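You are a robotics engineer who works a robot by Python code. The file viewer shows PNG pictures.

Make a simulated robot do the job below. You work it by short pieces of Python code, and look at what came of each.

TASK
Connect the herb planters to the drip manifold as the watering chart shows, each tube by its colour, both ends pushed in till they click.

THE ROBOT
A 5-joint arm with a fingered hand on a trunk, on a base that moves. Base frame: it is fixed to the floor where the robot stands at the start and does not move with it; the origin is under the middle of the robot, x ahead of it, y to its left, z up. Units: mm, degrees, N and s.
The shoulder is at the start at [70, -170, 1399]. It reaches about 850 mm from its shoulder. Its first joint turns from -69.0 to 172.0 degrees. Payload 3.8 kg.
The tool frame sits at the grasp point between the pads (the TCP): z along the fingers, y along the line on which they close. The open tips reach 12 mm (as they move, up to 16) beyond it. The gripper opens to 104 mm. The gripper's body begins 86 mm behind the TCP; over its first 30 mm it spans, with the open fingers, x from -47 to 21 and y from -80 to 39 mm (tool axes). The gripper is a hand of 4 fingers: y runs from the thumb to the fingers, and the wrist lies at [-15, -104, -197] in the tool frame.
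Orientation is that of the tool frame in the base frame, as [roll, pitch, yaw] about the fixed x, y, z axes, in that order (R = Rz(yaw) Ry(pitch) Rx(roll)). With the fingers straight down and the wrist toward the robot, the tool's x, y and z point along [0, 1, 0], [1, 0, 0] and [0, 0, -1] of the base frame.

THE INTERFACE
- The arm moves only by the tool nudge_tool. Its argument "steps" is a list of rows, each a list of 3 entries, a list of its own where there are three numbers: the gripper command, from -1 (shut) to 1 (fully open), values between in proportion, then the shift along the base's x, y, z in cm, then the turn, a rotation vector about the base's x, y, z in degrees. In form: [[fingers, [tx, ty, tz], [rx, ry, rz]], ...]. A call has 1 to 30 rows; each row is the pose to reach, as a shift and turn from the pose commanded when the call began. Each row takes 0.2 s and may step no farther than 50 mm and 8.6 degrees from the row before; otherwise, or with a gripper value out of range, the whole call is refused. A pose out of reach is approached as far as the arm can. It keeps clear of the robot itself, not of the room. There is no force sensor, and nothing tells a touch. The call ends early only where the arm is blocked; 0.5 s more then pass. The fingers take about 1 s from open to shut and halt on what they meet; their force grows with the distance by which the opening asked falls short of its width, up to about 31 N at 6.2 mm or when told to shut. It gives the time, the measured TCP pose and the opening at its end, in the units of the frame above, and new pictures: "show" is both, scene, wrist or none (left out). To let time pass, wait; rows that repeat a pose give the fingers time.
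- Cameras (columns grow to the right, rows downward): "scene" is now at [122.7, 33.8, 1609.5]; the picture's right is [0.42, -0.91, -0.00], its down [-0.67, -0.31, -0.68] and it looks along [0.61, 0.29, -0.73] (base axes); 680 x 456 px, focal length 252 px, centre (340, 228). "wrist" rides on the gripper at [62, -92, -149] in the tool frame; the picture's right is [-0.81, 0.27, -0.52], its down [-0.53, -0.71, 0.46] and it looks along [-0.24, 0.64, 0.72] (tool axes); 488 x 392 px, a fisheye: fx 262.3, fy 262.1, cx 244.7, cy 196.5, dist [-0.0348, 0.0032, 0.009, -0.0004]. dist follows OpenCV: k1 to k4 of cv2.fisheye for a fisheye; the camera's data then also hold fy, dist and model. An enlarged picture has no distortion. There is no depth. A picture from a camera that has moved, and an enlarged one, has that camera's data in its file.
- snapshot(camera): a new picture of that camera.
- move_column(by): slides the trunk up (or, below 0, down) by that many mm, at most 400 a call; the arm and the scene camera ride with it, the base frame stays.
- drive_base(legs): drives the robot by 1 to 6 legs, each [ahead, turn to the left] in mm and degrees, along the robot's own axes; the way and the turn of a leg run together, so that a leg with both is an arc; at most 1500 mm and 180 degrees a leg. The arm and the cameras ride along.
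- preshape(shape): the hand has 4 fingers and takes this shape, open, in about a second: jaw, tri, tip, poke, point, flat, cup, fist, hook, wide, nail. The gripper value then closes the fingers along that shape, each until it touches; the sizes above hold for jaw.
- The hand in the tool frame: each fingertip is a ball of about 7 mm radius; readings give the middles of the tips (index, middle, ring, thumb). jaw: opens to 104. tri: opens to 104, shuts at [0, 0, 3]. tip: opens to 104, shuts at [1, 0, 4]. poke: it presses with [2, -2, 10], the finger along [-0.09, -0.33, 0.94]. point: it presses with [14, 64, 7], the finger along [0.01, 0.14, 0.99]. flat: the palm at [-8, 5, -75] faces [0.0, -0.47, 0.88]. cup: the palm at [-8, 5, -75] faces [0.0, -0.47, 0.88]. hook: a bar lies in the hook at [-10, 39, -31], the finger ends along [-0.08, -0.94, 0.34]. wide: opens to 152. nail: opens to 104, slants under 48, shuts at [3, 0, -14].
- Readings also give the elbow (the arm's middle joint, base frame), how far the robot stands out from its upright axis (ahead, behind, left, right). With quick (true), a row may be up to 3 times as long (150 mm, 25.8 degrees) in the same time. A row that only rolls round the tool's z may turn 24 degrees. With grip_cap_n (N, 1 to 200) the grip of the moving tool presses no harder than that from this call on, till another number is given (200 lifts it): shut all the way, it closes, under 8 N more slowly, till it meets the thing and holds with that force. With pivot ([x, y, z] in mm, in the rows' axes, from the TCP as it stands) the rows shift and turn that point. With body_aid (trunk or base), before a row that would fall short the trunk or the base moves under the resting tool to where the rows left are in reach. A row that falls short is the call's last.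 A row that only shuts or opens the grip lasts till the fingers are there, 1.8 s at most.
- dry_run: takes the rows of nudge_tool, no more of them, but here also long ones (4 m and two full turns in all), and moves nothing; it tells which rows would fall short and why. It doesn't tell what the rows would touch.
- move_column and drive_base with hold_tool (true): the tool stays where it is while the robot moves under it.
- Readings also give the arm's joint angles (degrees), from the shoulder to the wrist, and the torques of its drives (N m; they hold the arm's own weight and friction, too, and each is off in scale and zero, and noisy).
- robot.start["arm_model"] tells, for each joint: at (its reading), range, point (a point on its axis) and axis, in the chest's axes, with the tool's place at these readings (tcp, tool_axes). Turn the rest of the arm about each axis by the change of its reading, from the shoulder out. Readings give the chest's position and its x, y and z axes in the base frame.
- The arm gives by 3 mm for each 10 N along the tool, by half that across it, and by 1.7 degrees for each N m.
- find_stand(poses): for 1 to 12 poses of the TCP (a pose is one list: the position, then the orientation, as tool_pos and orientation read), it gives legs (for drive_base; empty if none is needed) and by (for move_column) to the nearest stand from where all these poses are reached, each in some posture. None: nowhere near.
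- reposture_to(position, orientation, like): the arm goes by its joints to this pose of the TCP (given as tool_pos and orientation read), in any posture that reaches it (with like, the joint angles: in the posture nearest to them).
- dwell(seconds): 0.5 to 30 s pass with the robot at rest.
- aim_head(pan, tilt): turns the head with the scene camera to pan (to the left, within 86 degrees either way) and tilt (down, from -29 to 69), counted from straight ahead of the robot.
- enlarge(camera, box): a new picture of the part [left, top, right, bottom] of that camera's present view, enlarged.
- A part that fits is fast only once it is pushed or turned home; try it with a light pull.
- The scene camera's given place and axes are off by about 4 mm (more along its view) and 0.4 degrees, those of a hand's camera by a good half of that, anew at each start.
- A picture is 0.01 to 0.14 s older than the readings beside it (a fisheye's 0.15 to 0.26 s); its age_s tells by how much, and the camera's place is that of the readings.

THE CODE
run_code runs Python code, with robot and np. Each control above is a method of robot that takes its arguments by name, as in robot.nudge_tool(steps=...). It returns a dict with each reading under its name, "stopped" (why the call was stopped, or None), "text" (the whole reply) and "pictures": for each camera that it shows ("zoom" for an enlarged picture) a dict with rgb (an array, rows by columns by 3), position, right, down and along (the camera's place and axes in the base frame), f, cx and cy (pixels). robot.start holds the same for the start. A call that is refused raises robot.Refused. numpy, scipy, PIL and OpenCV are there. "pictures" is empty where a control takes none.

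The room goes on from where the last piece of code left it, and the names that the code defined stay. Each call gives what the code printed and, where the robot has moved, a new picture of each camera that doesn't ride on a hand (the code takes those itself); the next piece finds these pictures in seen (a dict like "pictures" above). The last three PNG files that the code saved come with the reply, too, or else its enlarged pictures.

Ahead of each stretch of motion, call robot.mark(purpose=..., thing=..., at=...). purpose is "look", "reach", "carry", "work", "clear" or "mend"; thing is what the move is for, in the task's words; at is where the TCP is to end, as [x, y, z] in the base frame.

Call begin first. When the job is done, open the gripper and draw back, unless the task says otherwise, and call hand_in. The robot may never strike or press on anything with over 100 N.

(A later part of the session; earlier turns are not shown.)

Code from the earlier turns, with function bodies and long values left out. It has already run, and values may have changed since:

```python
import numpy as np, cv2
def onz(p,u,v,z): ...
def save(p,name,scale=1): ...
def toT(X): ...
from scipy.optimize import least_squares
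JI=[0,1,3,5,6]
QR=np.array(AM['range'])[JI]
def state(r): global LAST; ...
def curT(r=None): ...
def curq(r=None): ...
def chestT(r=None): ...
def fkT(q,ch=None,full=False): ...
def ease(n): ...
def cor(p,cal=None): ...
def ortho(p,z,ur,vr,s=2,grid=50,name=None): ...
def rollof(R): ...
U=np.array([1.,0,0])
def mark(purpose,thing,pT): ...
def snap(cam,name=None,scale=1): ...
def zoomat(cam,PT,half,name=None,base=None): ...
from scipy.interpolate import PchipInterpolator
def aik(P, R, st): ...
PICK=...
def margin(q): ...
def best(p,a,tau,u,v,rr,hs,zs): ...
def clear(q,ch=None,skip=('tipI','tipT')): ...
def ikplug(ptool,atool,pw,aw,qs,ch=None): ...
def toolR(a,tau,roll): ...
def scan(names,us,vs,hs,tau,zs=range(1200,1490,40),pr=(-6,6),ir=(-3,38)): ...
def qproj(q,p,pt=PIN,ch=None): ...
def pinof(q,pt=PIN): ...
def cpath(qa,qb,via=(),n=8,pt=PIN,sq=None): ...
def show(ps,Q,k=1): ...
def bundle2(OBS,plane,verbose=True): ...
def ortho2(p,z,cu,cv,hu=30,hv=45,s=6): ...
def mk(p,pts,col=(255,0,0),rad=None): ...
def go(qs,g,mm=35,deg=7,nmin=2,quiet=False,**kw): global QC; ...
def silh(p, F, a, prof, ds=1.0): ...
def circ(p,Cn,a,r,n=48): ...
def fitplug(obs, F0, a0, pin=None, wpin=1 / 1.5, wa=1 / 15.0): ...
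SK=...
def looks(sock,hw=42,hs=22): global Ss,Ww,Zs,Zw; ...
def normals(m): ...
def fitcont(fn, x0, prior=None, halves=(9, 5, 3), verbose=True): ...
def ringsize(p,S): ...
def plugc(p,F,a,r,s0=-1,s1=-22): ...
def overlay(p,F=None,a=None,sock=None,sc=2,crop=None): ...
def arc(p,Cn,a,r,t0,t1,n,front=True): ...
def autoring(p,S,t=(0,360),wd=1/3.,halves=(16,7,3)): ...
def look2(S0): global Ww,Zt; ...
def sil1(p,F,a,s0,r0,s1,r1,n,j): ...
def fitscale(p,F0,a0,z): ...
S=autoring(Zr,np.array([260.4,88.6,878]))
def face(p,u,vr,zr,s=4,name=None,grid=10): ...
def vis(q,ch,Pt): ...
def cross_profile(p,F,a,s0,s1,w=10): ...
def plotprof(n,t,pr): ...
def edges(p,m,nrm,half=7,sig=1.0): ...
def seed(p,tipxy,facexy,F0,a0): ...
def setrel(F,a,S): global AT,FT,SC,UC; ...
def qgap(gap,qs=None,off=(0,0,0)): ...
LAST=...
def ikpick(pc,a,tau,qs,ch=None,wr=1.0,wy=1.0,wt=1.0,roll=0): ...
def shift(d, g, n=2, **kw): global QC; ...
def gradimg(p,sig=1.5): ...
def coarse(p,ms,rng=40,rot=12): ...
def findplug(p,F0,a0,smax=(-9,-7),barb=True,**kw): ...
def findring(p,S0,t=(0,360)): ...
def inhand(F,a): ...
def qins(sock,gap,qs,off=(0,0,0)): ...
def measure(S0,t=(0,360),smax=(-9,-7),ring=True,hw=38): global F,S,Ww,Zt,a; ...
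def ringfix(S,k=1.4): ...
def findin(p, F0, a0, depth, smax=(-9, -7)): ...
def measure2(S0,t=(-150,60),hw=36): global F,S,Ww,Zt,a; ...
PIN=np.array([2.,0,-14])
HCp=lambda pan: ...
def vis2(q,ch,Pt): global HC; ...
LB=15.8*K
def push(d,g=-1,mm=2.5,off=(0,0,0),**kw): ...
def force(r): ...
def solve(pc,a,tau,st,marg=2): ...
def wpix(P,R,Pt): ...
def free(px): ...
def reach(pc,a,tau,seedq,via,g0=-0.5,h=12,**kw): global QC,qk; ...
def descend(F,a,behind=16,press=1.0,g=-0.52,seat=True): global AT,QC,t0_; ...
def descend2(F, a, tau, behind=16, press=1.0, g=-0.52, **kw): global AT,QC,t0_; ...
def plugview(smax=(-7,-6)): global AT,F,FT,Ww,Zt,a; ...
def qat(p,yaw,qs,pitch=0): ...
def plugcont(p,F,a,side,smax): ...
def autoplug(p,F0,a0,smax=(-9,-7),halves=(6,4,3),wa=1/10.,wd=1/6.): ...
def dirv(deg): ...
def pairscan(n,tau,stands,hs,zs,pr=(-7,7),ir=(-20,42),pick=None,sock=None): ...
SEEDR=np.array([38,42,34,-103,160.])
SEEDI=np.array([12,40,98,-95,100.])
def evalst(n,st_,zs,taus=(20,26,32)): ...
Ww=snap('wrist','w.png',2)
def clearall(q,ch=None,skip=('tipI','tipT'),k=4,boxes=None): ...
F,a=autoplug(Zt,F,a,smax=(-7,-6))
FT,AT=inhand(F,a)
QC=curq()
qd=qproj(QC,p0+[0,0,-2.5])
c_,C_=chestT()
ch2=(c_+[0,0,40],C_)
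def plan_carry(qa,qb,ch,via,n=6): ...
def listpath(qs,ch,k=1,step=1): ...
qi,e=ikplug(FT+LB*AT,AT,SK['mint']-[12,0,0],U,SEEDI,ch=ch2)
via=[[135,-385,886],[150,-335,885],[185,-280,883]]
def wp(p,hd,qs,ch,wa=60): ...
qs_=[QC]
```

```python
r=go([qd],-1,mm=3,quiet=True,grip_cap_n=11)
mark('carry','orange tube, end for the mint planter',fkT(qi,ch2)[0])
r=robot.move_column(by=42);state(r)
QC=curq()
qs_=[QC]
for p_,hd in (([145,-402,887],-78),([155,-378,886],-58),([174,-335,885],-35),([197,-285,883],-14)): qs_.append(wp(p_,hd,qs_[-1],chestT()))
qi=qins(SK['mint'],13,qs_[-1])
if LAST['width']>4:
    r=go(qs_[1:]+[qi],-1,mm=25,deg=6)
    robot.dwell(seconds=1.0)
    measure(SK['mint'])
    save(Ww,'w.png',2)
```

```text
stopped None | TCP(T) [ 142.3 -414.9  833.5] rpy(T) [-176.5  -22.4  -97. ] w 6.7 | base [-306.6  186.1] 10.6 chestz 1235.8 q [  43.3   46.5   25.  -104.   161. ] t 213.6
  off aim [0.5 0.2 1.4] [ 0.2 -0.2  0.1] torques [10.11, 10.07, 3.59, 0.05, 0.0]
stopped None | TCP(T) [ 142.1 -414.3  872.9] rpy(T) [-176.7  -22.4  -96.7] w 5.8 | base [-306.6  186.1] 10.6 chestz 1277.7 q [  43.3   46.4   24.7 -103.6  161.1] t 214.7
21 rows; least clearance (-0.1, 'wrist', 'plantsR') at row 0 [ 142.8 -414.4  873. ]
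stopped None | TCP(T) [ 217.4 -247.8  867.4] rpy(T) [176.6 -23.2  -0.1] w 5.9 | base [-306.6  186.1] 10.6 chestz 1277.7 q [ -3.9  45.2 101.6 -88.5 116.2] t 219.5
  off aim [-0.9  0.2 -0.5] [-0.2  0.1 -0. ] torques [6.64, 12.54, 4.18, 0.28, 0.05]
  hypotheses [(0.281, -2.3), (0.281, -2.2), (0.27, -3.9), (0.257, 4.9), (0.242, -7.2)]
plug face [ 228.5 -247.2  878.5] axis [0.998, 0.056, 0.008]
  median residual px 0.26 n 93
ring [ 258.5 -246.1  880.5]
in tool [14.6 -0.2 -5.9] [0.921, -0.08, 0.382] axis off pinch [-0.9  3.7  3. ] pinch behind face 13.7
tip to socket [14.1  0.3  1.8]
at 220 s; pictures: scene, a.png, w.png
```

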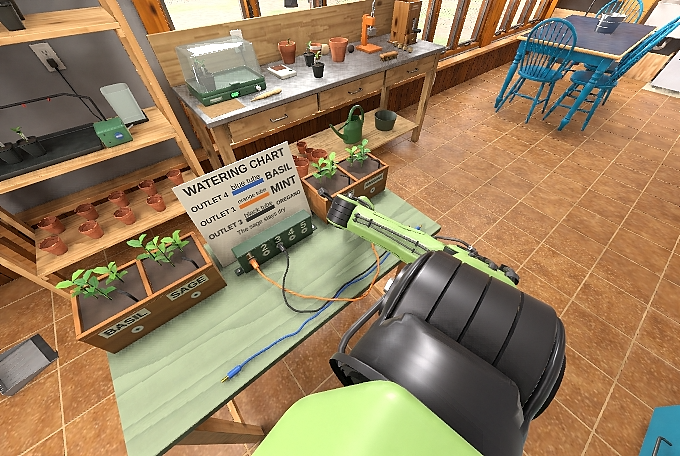

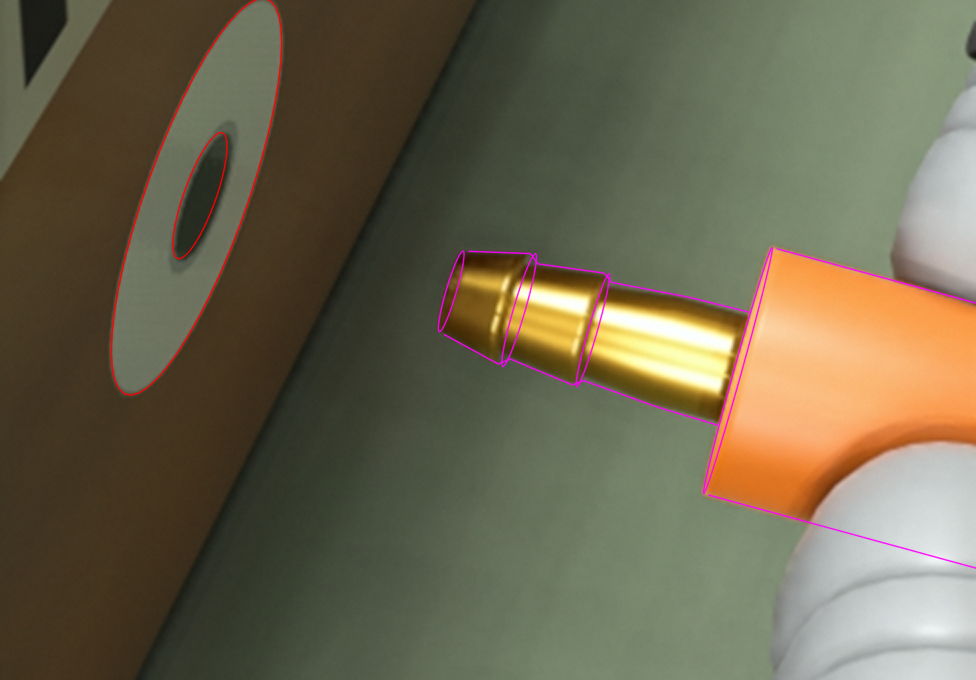

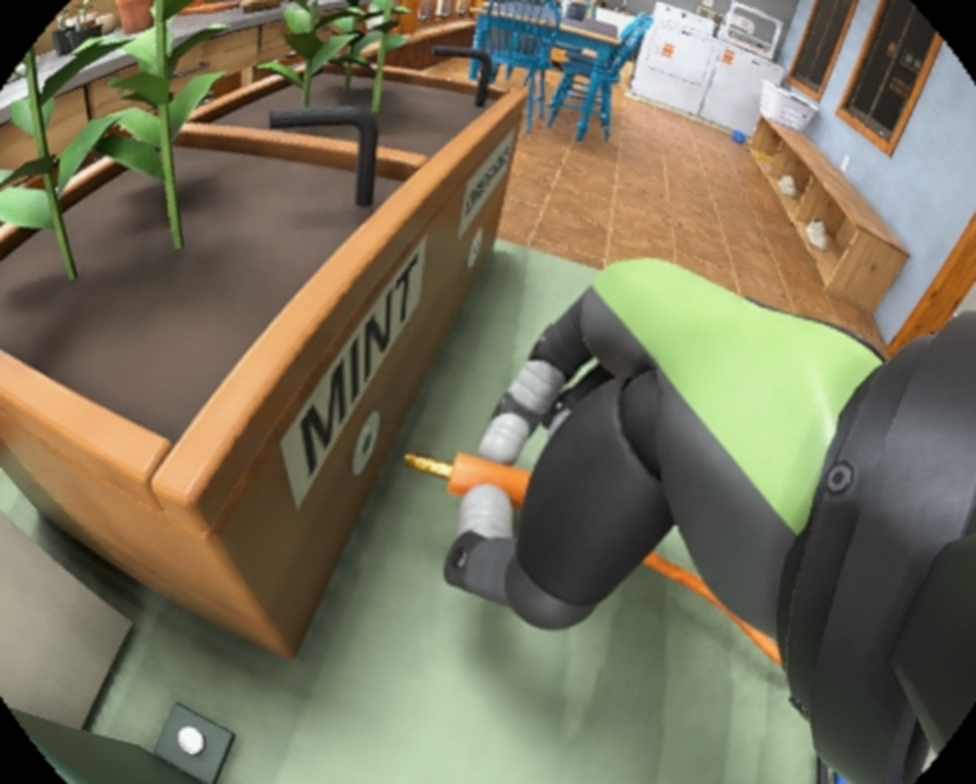

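```python
setrel(F,a,S);OFF=(0,0.3,0.8)
r=go([qgap(3.2,off=OFF)],-1,mm=4,deg=3)
robot.dwell(seconds=0.5)
measure(S)
```

```text
in tool [14.6 -0.2 -5.9] [0.921, -0.08, 0.382] tip to socket [14.1  0.3  1.8]
4 rows; least clearance (21.4, 'th', 'plR') at row 3 [ 228.9 -245.3  871. ]
stopped None | TCP(T) [ 227.7 -244.3  872.1] rpy(T) [178.4 -22.5  -4.1] w 5.9 | base [-306.6  186.1] 10.6 chestz 1277.7 q [  0.9  43.2  98.9 -91.9 114.9] t 221.5
  off aim [-1.2  1.   1.1] [-0.1  0.2 -0.2] torques [7.33, 11.72, 3.61, 0.1, 0.07]
  hypotheses [(0.262, 0.4), (0.262, 0.4), (0.259, 1.0), (0.25, -1.6), (0.224, -5.0)]
plug face [ 240.1 -243.9  883. ] axis [1.0, -0.004, -0.008]
  median residual px 0.21 n 93
ring [ 259.6 -244.9  881. ]
in tool [15.6 -1.2 -5.4] [0.919, -0.078, 0.388] axis off pinch [-1.   2.8  2.8] pinch behind face 14.9
tip to socket [ 3.6 -0.9 -2. ]
at 222 s; pictures: scene, a.png
```

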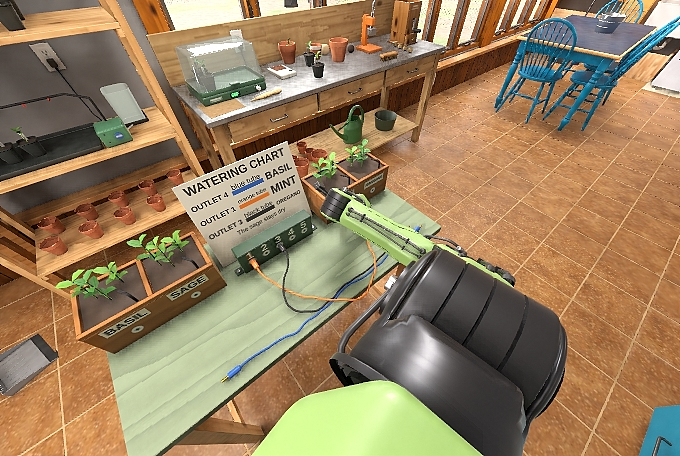

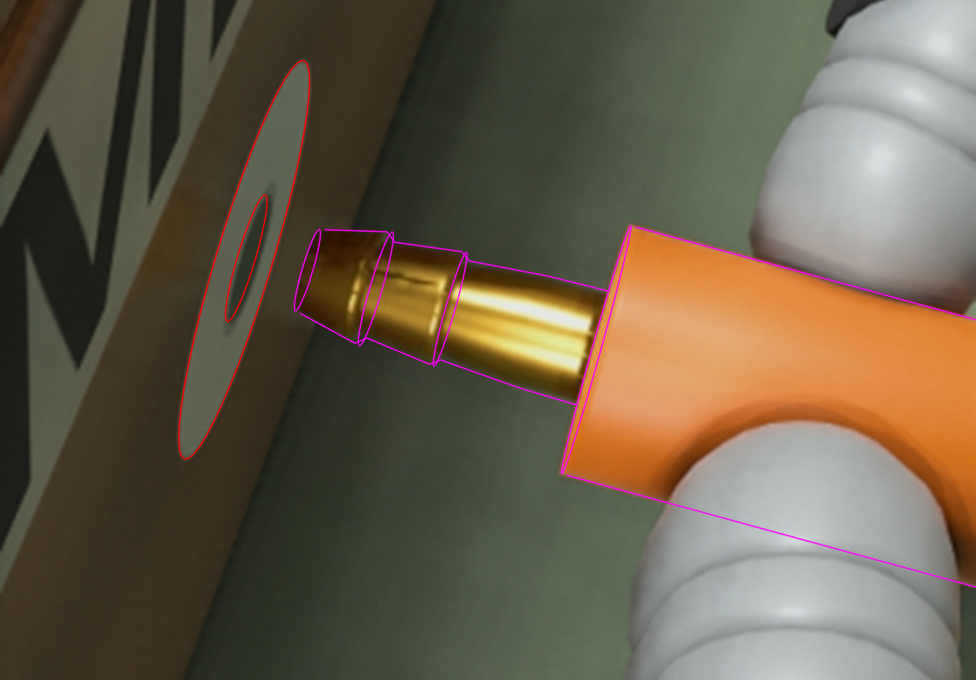

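```python
setrel(F,a,S);t0_=np.array(LAST['joint torques'])[JI]
mark('work','orange tube, plug into the mint planter',fkT(qgap(-16))[0])
r=go([qgap(1.5,off=OFF),qgap(-2,off=OFF)],-1,mm=2,deg=2);force(r)
robot.dwell(seconds=0.5)
measure2(S)
```

```text
in tool [15.6 -1.2 -5.4] [0.919, -0.078, 0.388] tip to socket [ 3.6 -0.9 -2. ]
4 rows; least clearance (15.9, 'th', 'plR') at row 3 [ 234.7 -246.   869.5]
stopped None | TCP(T) [ 233.4 -247.1  869.8] rpy(T) [178.9 -23.   -4.1] w 5.8 | base [-306.6  186.1] 10.6 chestz 1277.7 q [  1.6  42.8  97.8 -90.8 114.8] t 223.2
  off aim [-1.3 -1.1  0.3] [-0.   0.1 -0.2] torques [7.94, 11.71, 4.39, 0.31, 0.15]
  push force (N) [0.2 0.9 1.7] dtorque [ 0.6 -0.   0.8  0.2  0.1]
  median residual px 0.08 n 153
plug face [ 245.  -245.   880.3] axis [0.999, -0.006, -0.052]
  median residual px 0.27 n 93
ring [ 259.1 -245.4  880. ]
in tool [14.6 -2.9 -5.3] [0.897, -0.073, 0.436] axis off pinch [-1.1  1.   2.5] pinch behind face 14.4
face to socket [14.1 -0.5 -0.4] tip to socket [-1.8 -0.4  0.5]
at 224 s; pictures: scene, a.png, b.png
```

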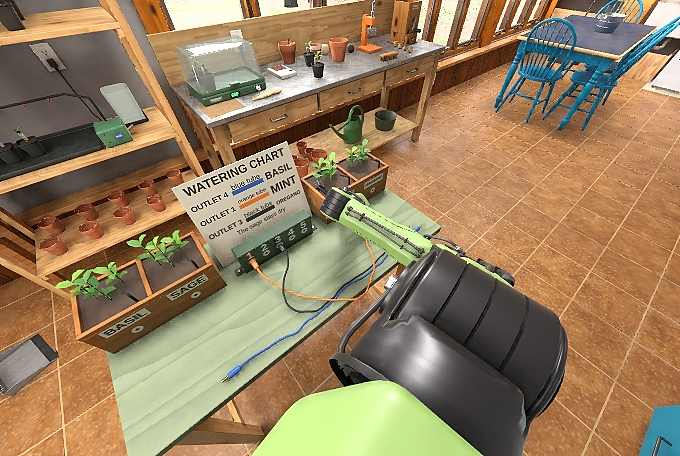

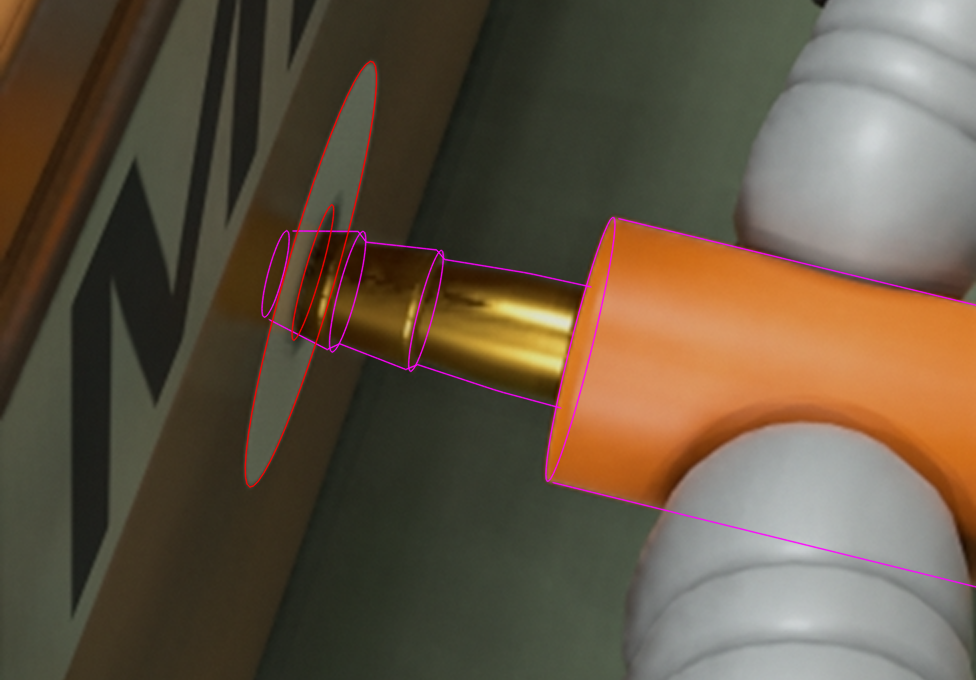

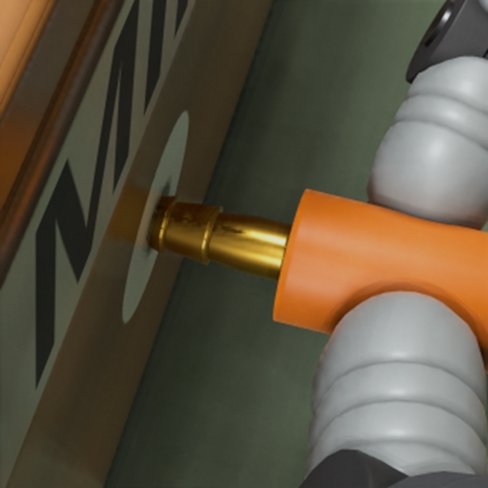

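```python
t0_=np.array(LAST['joint torques'])[JI]
r=push(10,grip_cap_n=16);force(r)
robot.dwell(seconds=0.5)
Ww=snap('wrist');Zt=zoomat('wrist',S-[10,0,0],36,None,Ww);save(Zt,'b.png',2)
```

```text
stopped None | TCP(T) [ 243.7 -244.3  870.5] rpy(T) [179.6 -22.8  -4.2] w 5.3 | base [-306.6  186.1] 10.6 chestz 1278.2 q [  3.8  42.   95.6 -90.1 113.2] t 225.2
  off aim [-0.7  1.6  0.9] [-0.1  0.3 -0. ] torques [9.1, 11.12, 5.57, 1.11, 0.08]
  push force (N) [ 2.9  3.  -0.2] dtorque [ 1.2 -0.6  1.2  0.8 -0.1]
at 226 s; pictures: scene, b.png
```

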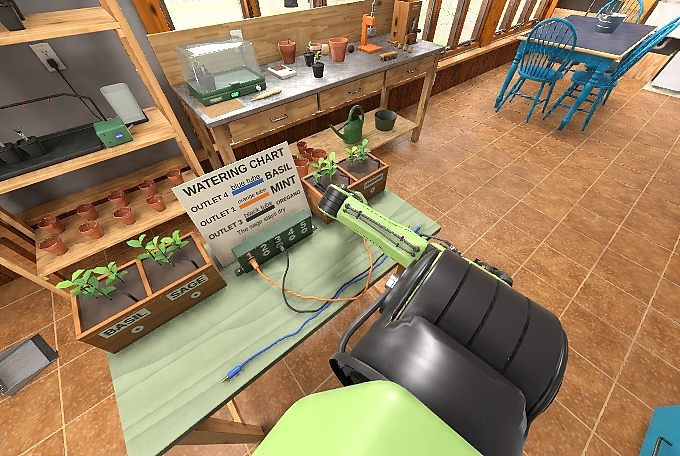

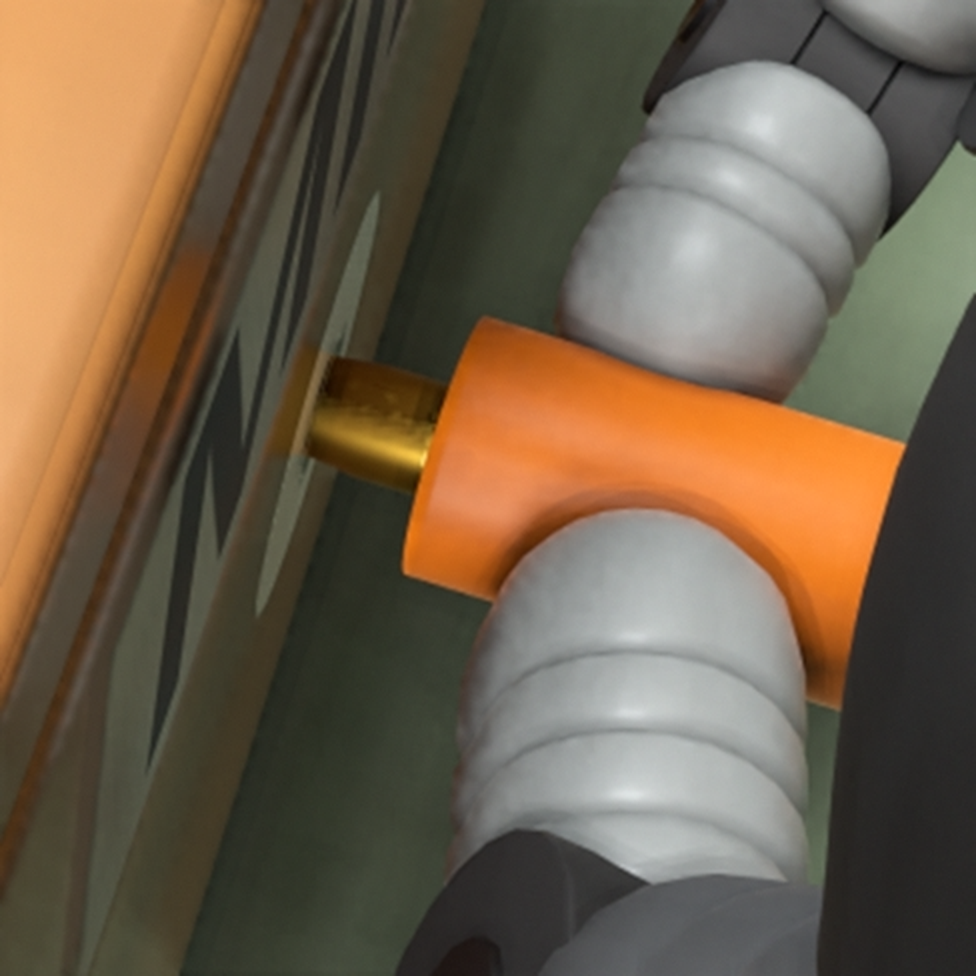

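```python
r=push(10.5,grip_cap_n=24);force(r)
robot.dwell(seconds=0.5)
Ww=snap('wrist');Zt=zoomat('wrist',S-[8,0,0],36,None,Ww);save(Zt,'b.png',2)
```

```text
stopped None | TCP(T) [ 251.9 -245.4  869.9] rpy(T) [-179.5  -22.9   -4.8] w 5.1 | base [-306.6  186.1] 10.6 chestz 1278.7 q [  5.8  41.2  93.5 -89.5 112.1] t 227.4
  off aim [-3.  -0.9 -0.3] [ 0.1  0.2 -0.3] torques [13.13, 10.6, 6.41, 2.37, 0.16]
  push force (N) [9.3 3.4 0.2] dtorque [ 5.2 -1.1  2.   2.1  0. ]
at 228 s; pictures: scene, b.png
```

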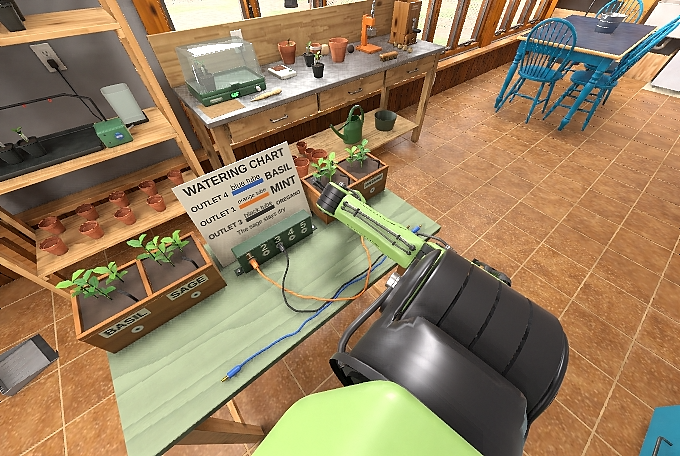

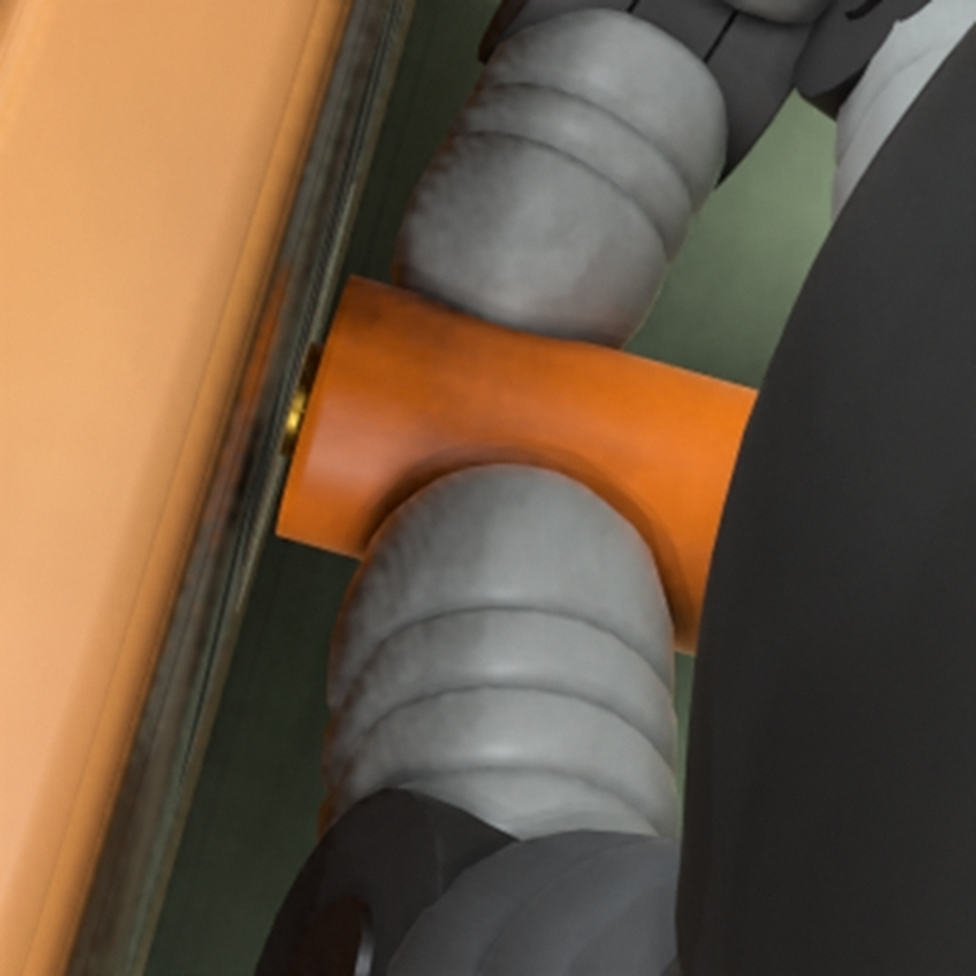

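```python
P,R=curT();F0=P+R@FT-[3,0,0];a0=R@AT
F1,a1=findin(Zt,F0,a0,0,smax=(-5,-3));print('camera',toT(cor(Zt)['position']),'S',S);inhand(F1,a1)
save(overlay(Zt,F1,a1,S,crop=(0,80,488,420)),'a.png')
Ss=snap('scene');Zs=zoomat('scene',S,12,'s.png',Ss)
```

```text
median residual px 0.06 n 153
plug face [ 260.2 -245.7  881.3] axis [0.999, -0.032, -0.017]
camera [ 258.8 -157.7 1029. ] S [ 259.1 -245.4  880. ]
in tool [12.  -0.5 -7.2] [0.913, -0.048, 0.404] axis off pinch [-0.8  1.4  2. ] pinch behind face 13.0
at 228 s; pictures: a.png, s.png
```

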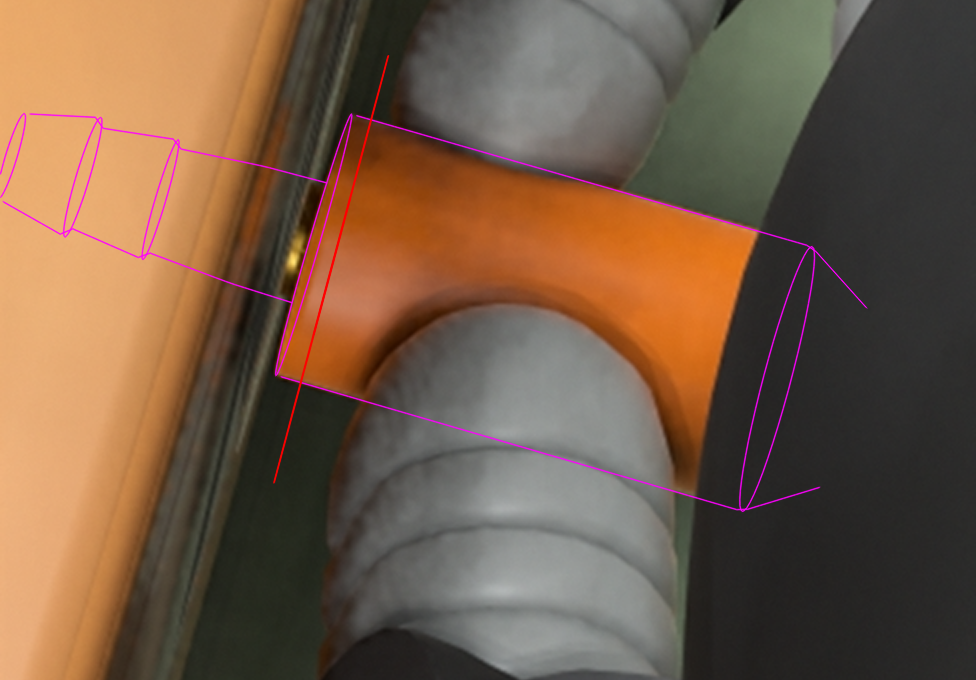

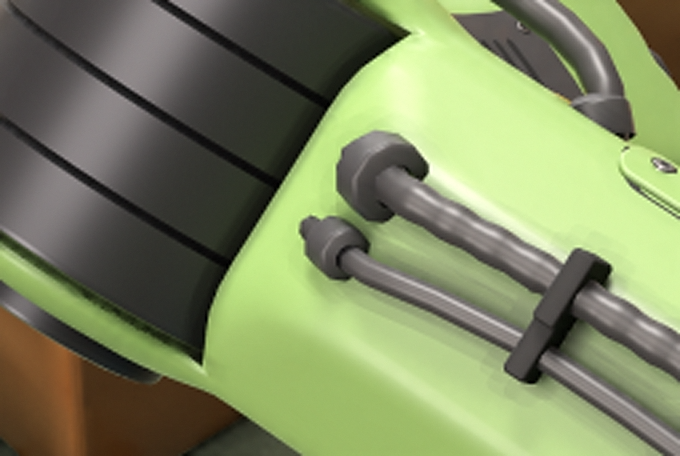

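```python
r=push(3,grip_cap_n=28);force(r)
robot.dwell(seconds=0.5)
Ww=snap('wrist');Zt=zoomat('wrist',S-[6,0,0],30,None,Ww);save(Zt,'b.png',2)
```

```text
stopped None | TCP(T) [ 251.6 -246.   870. ] rpy(T) [-179.4  -22.8   -4.8] w 5.2 | base [-306.7  186.1] 10.6 chestz 1278.9 q [  6.2  41.   92.9 -89.2 111.8] t 228.5
  off aim [-5.6 -1.  -1.1] [-0.1  0.3 -0.2] torques [14.35, 11.05, 6.88, 2.58, 0.36]
  push force (N) [10.1  2.2  2.4] dtorque [ 6.4 -0.7  2.5  2.3  0.2]
at 229 s; pictures: scene, b.png
```

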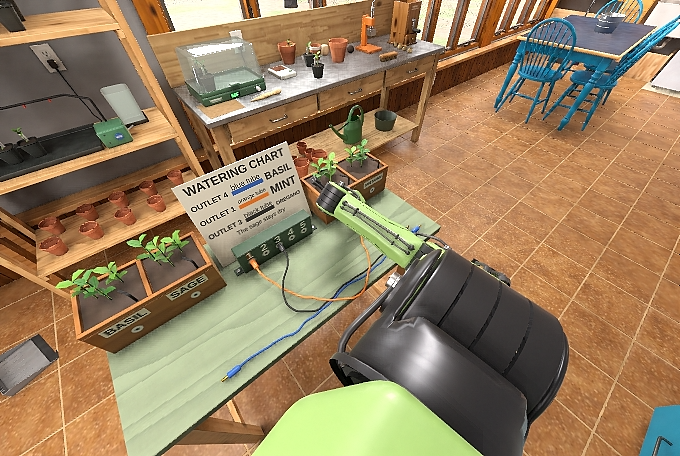

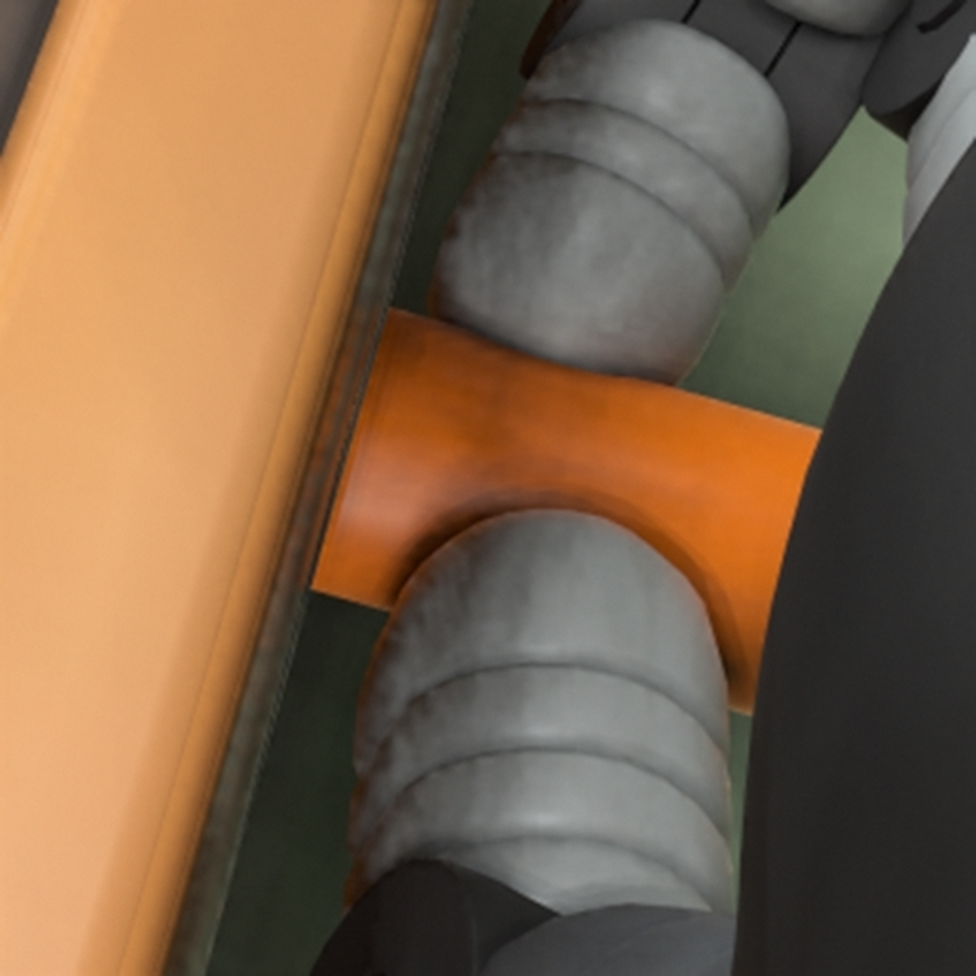

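```python
r=push(-11,mm=3.5);force(r)
robot.dwell(seconds=0.5)
Ww=snap('wrist');Zt=zoomat('wrist',S-[6,0,0],30,None,Ww);save(Zt,'b.png',2)
```

```text
stopped None | TCP(T) [ 250.4 -245.6  869.5] rpy(T) [179.9 -23.2  -4.2] w 4.6 | base [-306.4  186.1] 10.7 chestz 1278.0 q [  4.5  41.8  94.7 -89.3 112.9] t 230.2
  off aim [ 5.   0.7 -2.3] [0.  0.  0.1] torques [7.2, 10.49, 4.47, -0.35, -0.02]
  push force (N) [-4.6  2.6  0.8] dtorque [-0.7 -1.2  0.1 -0.7 -0.2]
at 231 s; pictures: scene, b.png
```

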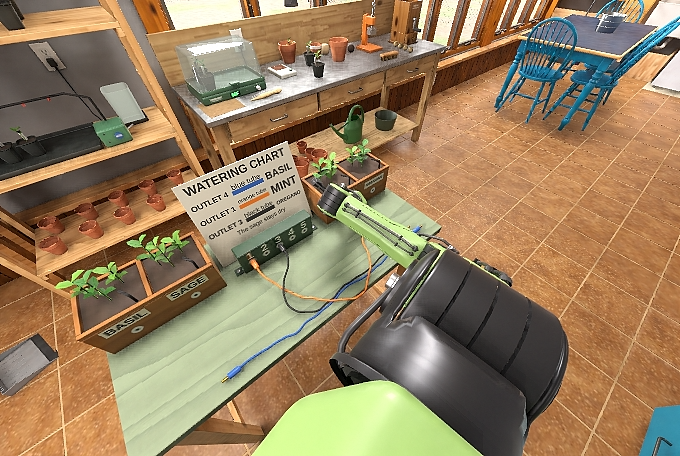

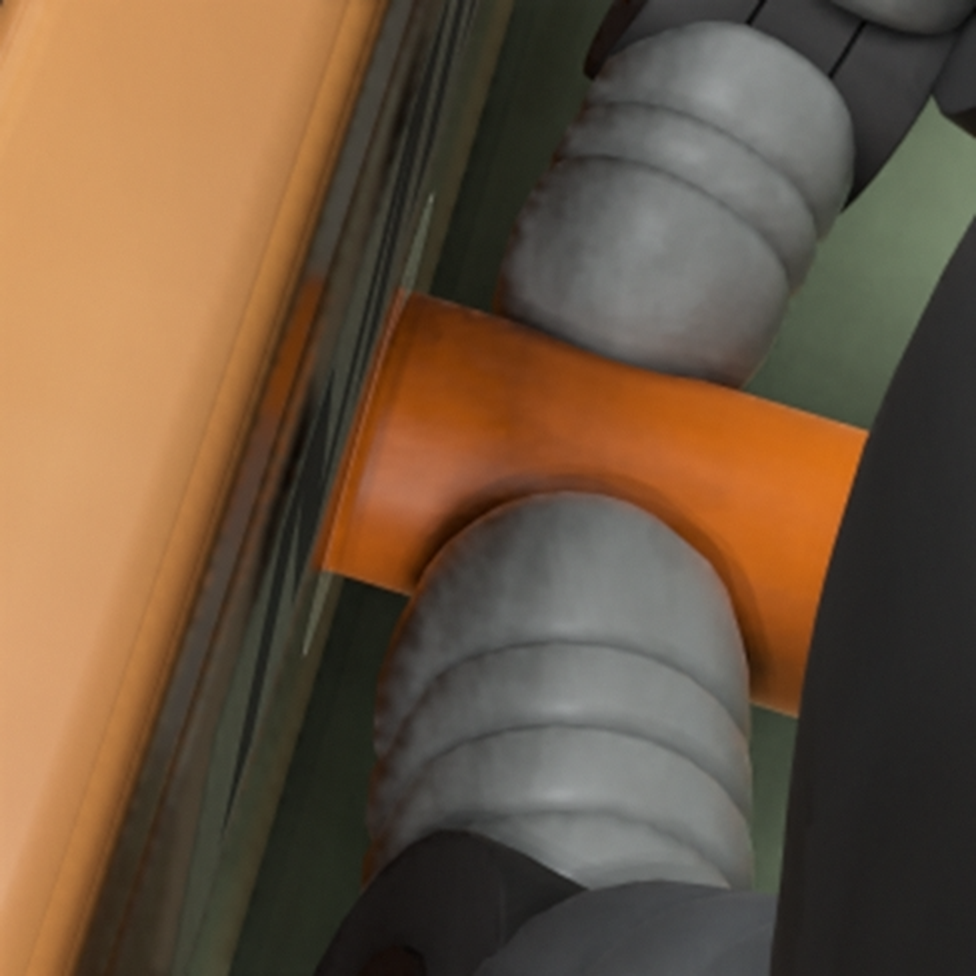

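```python
mark('clear','orange tube at the mint planter',curT()[0]+[-50,-20,70])
r=push(3,g=-0.5,mm=3)
Ss=snap('scene');Zs=zoomat('scene',np.array([60,-370,846]),14,'s.png',Ss)
Zs2=zoomat('scene',np.array([60,-150,846]),50,'s2.png',Ss)
im=ortho(Zs,845,(0,130),(-450,-280),s=5,grid=25,name='o.png')
```

```text
stopped None | TCP(T) [ 249.4 -245.7  872.2] rpy(T) [180.  -23.1  -4.4] w 19.0 | base [-306.8  186. ] 10.6 chestz 1278.4 q [  4.9  41.7  94.5 -89.4 112.6] t 231.6
  off aim [-0.8 -2.   3.2] [-0.1 -0.1 -0.1] torques [7.83, 12.27, 3.74, 0.28, 0.13]
at 232 s; pictures: scene, s.png, s2.png, o.png
```

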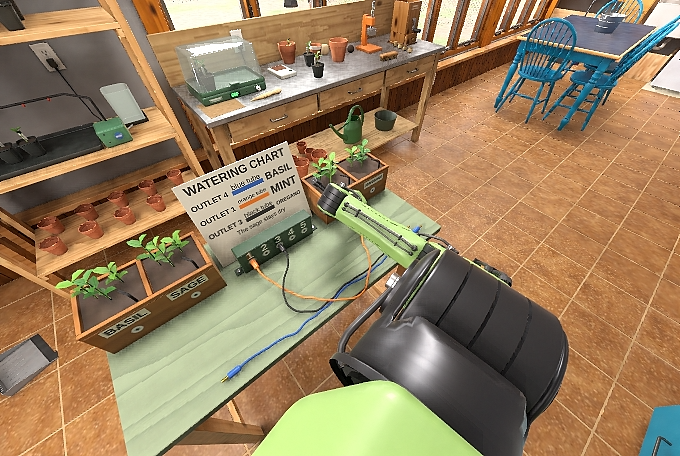

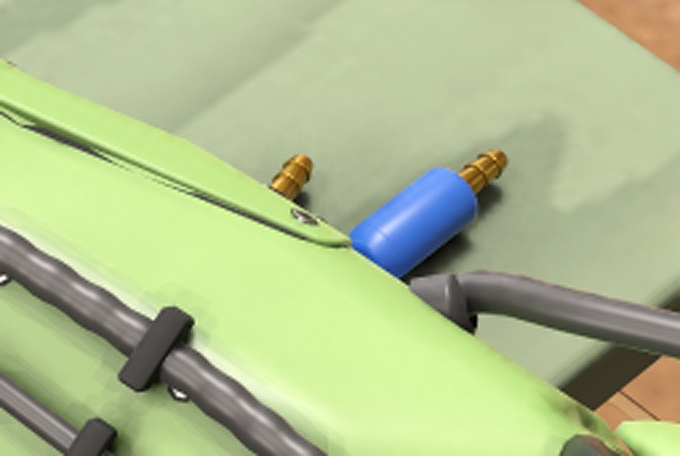

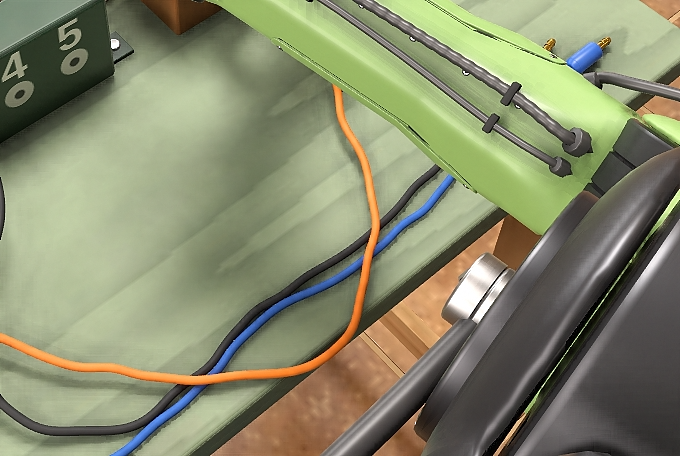

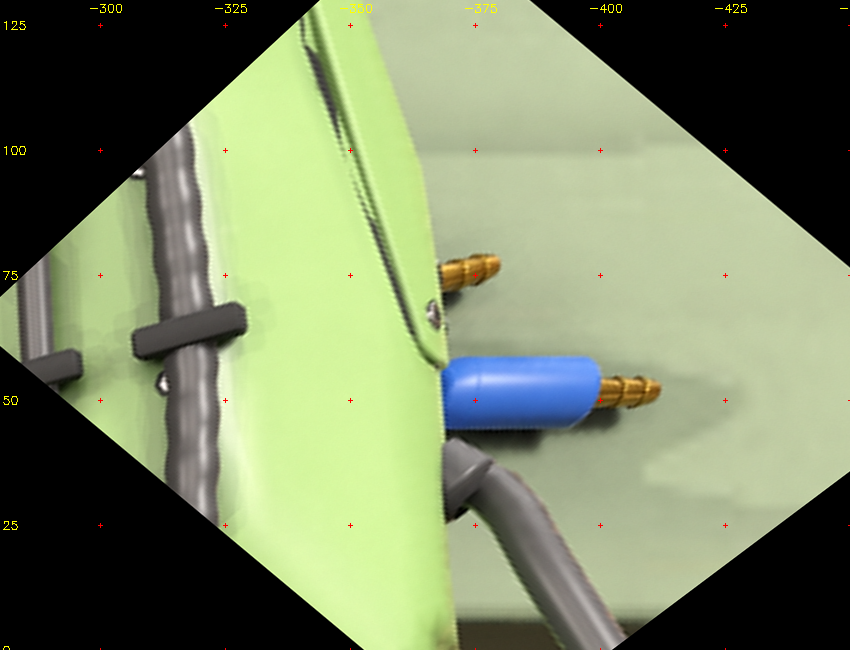

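```python
print(toT(onz(cor(Zs),505,157,846.3)),toT(onz(cor(Zs),450,196,846.3)),toT(onz(cor(Zs),306,160,846.3)))
im=ortho(Zs2,843,(-30,260),(-330,80),s=2,name='o.png')
PICK['bR']=(np.array([51,-379,846.3]),dirv(-90))
c_,C_=chestT()
for h_ in (-1,1,3):
    evalst('bR',(c_[0],c_[1],h_),(1335,1360),(25,))
QC=curq();p0=pinof(QC)
qu1=qproj(QC,p0+[-8,1,24]);qu2=wp(p0+[-55,-30,60],-22,qu1,chestT());listpath([QC,qu1,qu2],chestT(),k=2)
```

```text
[  50.4 -410.2  846.3] [  51.  -393.1  846.3] [  76.3 -378.   846.3]
bR (np.float64(-304.9925457283959), np.float64(184.40611444189858), -1) 1335 25 pick [  25.2   33.6   48.1 -106.1  163.1] res(roll,yaw,tilt) [ 1.5 -0.3 -3.9] | ins [ 16.1   7.2  90.9 -90.3 100.2] 0.0 roll 31 (8.0, 'th', 'man')
bR (np.float64(-304.9925457283959), np.float64(184.40611444189858), -1) 1360 25 pick [ 27.4  32.5  40.4 -99.7 162.4] res(roll,yaw,tilt) [ 2.4  0.  -5.6] | ins [ 16.3   6.9  85.9 -86.6  99. ] 0.0 roll 31 (7.9, 'th', 'man')
bR (np.float64(-304.9925457283959), np.float64(184.40611444189858), 1) 1335 25 pick [  22.8   34.8   49.2 -106.3  165.4] res(roll,yaw,tilt) [ 0.4 -0.1 -1.2] | ins [ 13.4   9.2  93.7 -88.3 103.7] 0.0 roll 30 (8.4, 'th', 'man')
bR (np.float64(-304.9925457283959), np.float64(184.40611444189858), 1) 1360 25 pick [  25.3   33.7   41.1 -100.   164.7] res(roll,yaw,tilt) [ 1.2 -0.  -3.1] | ins [ 13.7   8.9  88.7 -85.  102.5] 0.0 roll 30 (8.2, 'th', 'man')
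bR (np.float64(-304.9925457283959), np.float64(184.40611444189858), 3) 1335 25 pick [  20.3   36.    50.1 -106.5  167.8] res(roll,yaw,tilt) [-0.5  0.1  1.5] | ins [ 10.5  11.4  96.2 -86.1 107.6] 0.0 roll 29 (8.7, 'idx', 'man')
bR (np.float64(-304.9925457283959), np.float64(184.40611444189858), 3) 1360 25 pick [  23.1   34.8   41.7 -100.3  167. ] res(roll,yaw,tilt) [ 0.2 -0.  -0.6] | ins [ 11.   10.9  91.1 -83.2 106.2] 0.0 roll 29 (8.5, 'th', 'man')
[ 246.2 -246.4  885.6] hd 0 pitch 0 roll -0 [  4.9  41.7  94.5 -89.4 112.6] [(0.8, 'th', 'plR'), (5.5, 'idx', 'plR')]
[ 238.2 -245.4  909.6] hd 1 pitch 0 roll -2 [  3.6  43.9  99.6 -93.4 112.3] [(9.3, 'th', 'plR'), (13.1, 'idx', 'plR')]
[ 191.4 -276.7  945.2] hd -21 pitch 1 roll -4 [   4.4   47.5  102.7 -112.   127.1] [(42.8, 'cam', 'plantsR'), (44.1, 'th', 'plR')]
at 232 s; pictures: o.png
```

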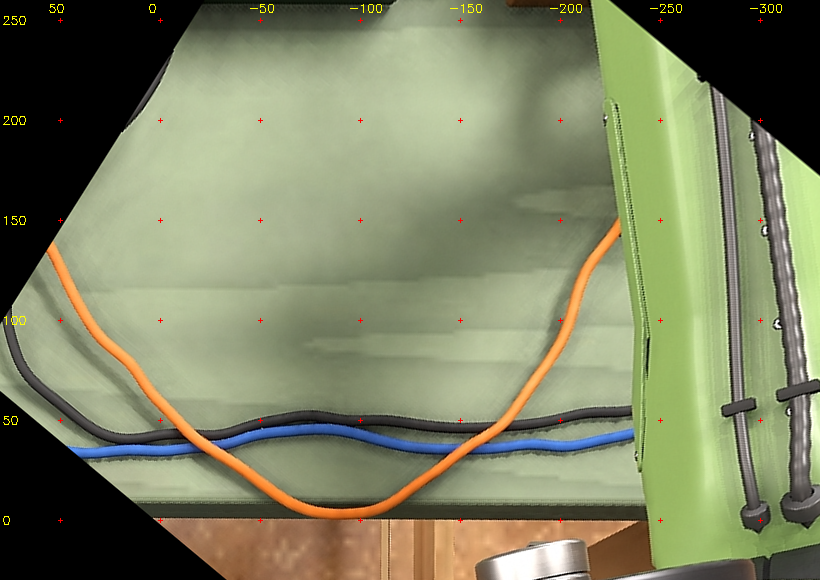

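```python
r=go([qu1,qu2],-0.52)
mark('reach','blue tube, right end',[51,-385,835])
r=robot.drive_base(legs=[[0,-9.6]]);state(r)
r=robot.move_column(by=round(1338-LAST['chest position'][2],1));state(r)
robot.dwell(seconds=0.5)
Ww=snap('wrist','w.png',2);Ss=snap('scene')
TAU=25;pc=np.array([49,-390,846.3])
qk,e1,e2=ikpick(pc+[0,0,1],dirv(-90),TAU,SEEDR,wr=2);print(qk,e2,clearall(qk))
qp,e1,e2=ikpick(pc+[0,0,17],dirv(-90),TAU,qk,wr=2);qa,_,_=ikpick(pc+[3,0,50],dirv(-84),TAU,qp,wr=2)
QC=curq();AT=toolR(U,TAU,0).T@U
q1_=wp(pinof(QC)*0.5+pinof(qa)*0.5,-58,(QC+qa)/2,chestT())
listpath([QC,q1_,qa,qp],chestT())
```

```text
6 rows; least clearance (6.1, 'th', 'plR') at row 0 [ 245.1 -245.1  889.5]
stopped None | TCP(T) [ 195.4 -278.2  930. ] rpy(T) [175.2 -24.5 -23.2] w 23.9 | base [-306.6  186.1] 10.6 chestz 1278.4 q [   4.3   47.4  102.8 -112.2  127.2] t 233.3
  off aim [ 0.8  1.1 -1.7] [ 0.1  0.1 -0. ] torques [6.93, 12.91, 3.41, 0.16, 0.02]
stopped None | TCP(T) [ 110.7 -353.   931.5] rpy(T) [175.1 -24.3 -33. ] w 23.9 | base [-304.2  187.1] 0.8 chestz 1278.4 q [   4.5   47.4  102.6 -112.3  127.1] t 234.5
stopped None | TCP(T) [ 111.3 -355.3  990.1] rpy(T) [175.1 -24.3 -33. ] w 23.9 | base [-304.2  187.1] 0.8 chestz 1336.7 q [   4.5   47.4  102.6 -112.4  127.1] t 235.8
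[  23.7   35.6   46.7 -104.4  164.4] [ 0.5 -0.  -1.3] [(2.1, 'th', 'table'), (2.9, 'idx', 'table'), (11.0, 'midk', 'table'), (12.2, 'mid', 'table')]
[ 108.  -351.8 1003. ] hd -35 pitch -1 roll -4 [   4.5   47.4  102.6 -112.4  127.1] [(130.5, 'cam', 'plantsR')]
[  80.5 -371.5  948.7] hd -56 pitch 3 roll 0 [   5.5   43.5   90.8 -112.   145.6] [(103.1, 'th', 'table')]
[  52.  -390.   896.3] hd -84 pitch 1 roll -0 [  17.4   38.6   64.1 -113.6  161. ] [(50.4, 'th', 'table')]
[  49.  -390.   863.3] hd -90 pitch -0 roll 0 [  22.3   36.4   51.3 -108.1  164.7] [(17.8, 'th', 'table')]
at 236 s; pictures: scene, w.png
```

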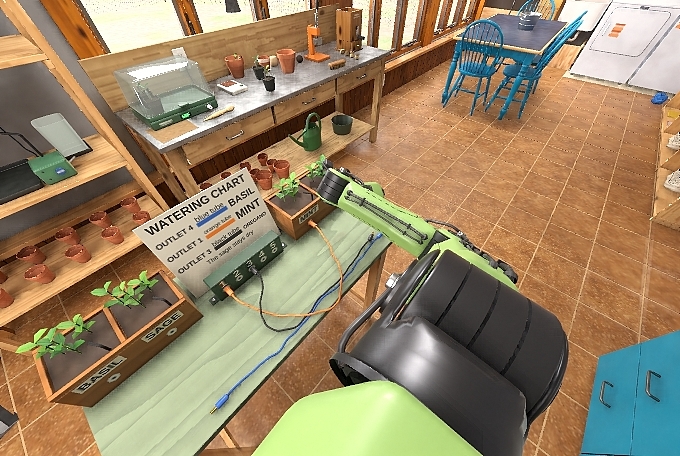

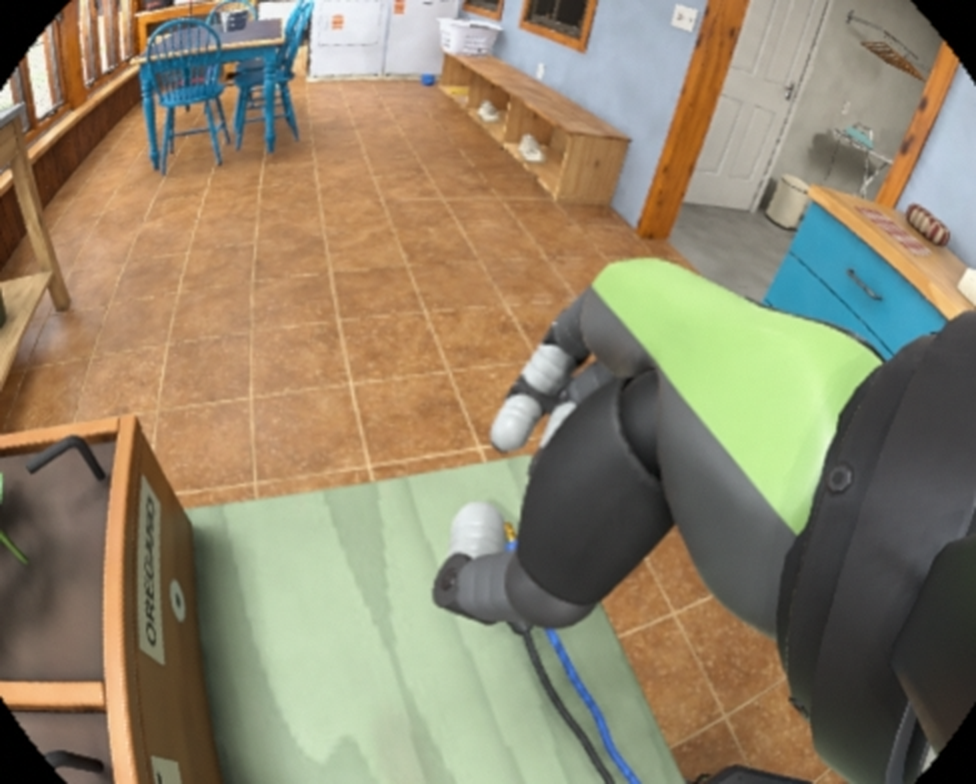

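```python
r=go([q1_,qa,qp],-0.52)
robot.dwell(seconds=0.5)
F=np.array([51,-394,846.3]);a=dirv(-90)
plugview()
save(Ww,'w.png',2)
```

```text
10 rows; least clearance (17.8, 'th', 'table') at row 9 [  49.  -394.1  849.8]
stopped None | TCP(T) [  49.7 -393.9  850.4] rpy(T) [-179.8  -24.8  -90.3] w 23.9 | base [-304.2  187.1] 0.8 chestz 1336.7 q [  22.4   36.4   51.5 -108.2  164.9] t 238.8
  off aim [0.7 0.2 0.6] [-0.  -0.1 -0.2] torques [10.16, 11.23, 3.94, -0.24, 0.1]
  hypotheses [(0.226, 5.9), (0.226, 5.9), (0.223, 1.2), (0.199, -3.5), (0.19, -5.3)]
plug face [  53.  -395.4  849.8] axis [-0.051, -0.995, -0.088]
in tool [ 1.2 -3.3  1.2] [0.866, 0.048, 0.497] axis off pinch [-6.7 -2.9 11.9] pinch behind face 6.3
at 239 s; pictures: scene, a.png, w.png
```

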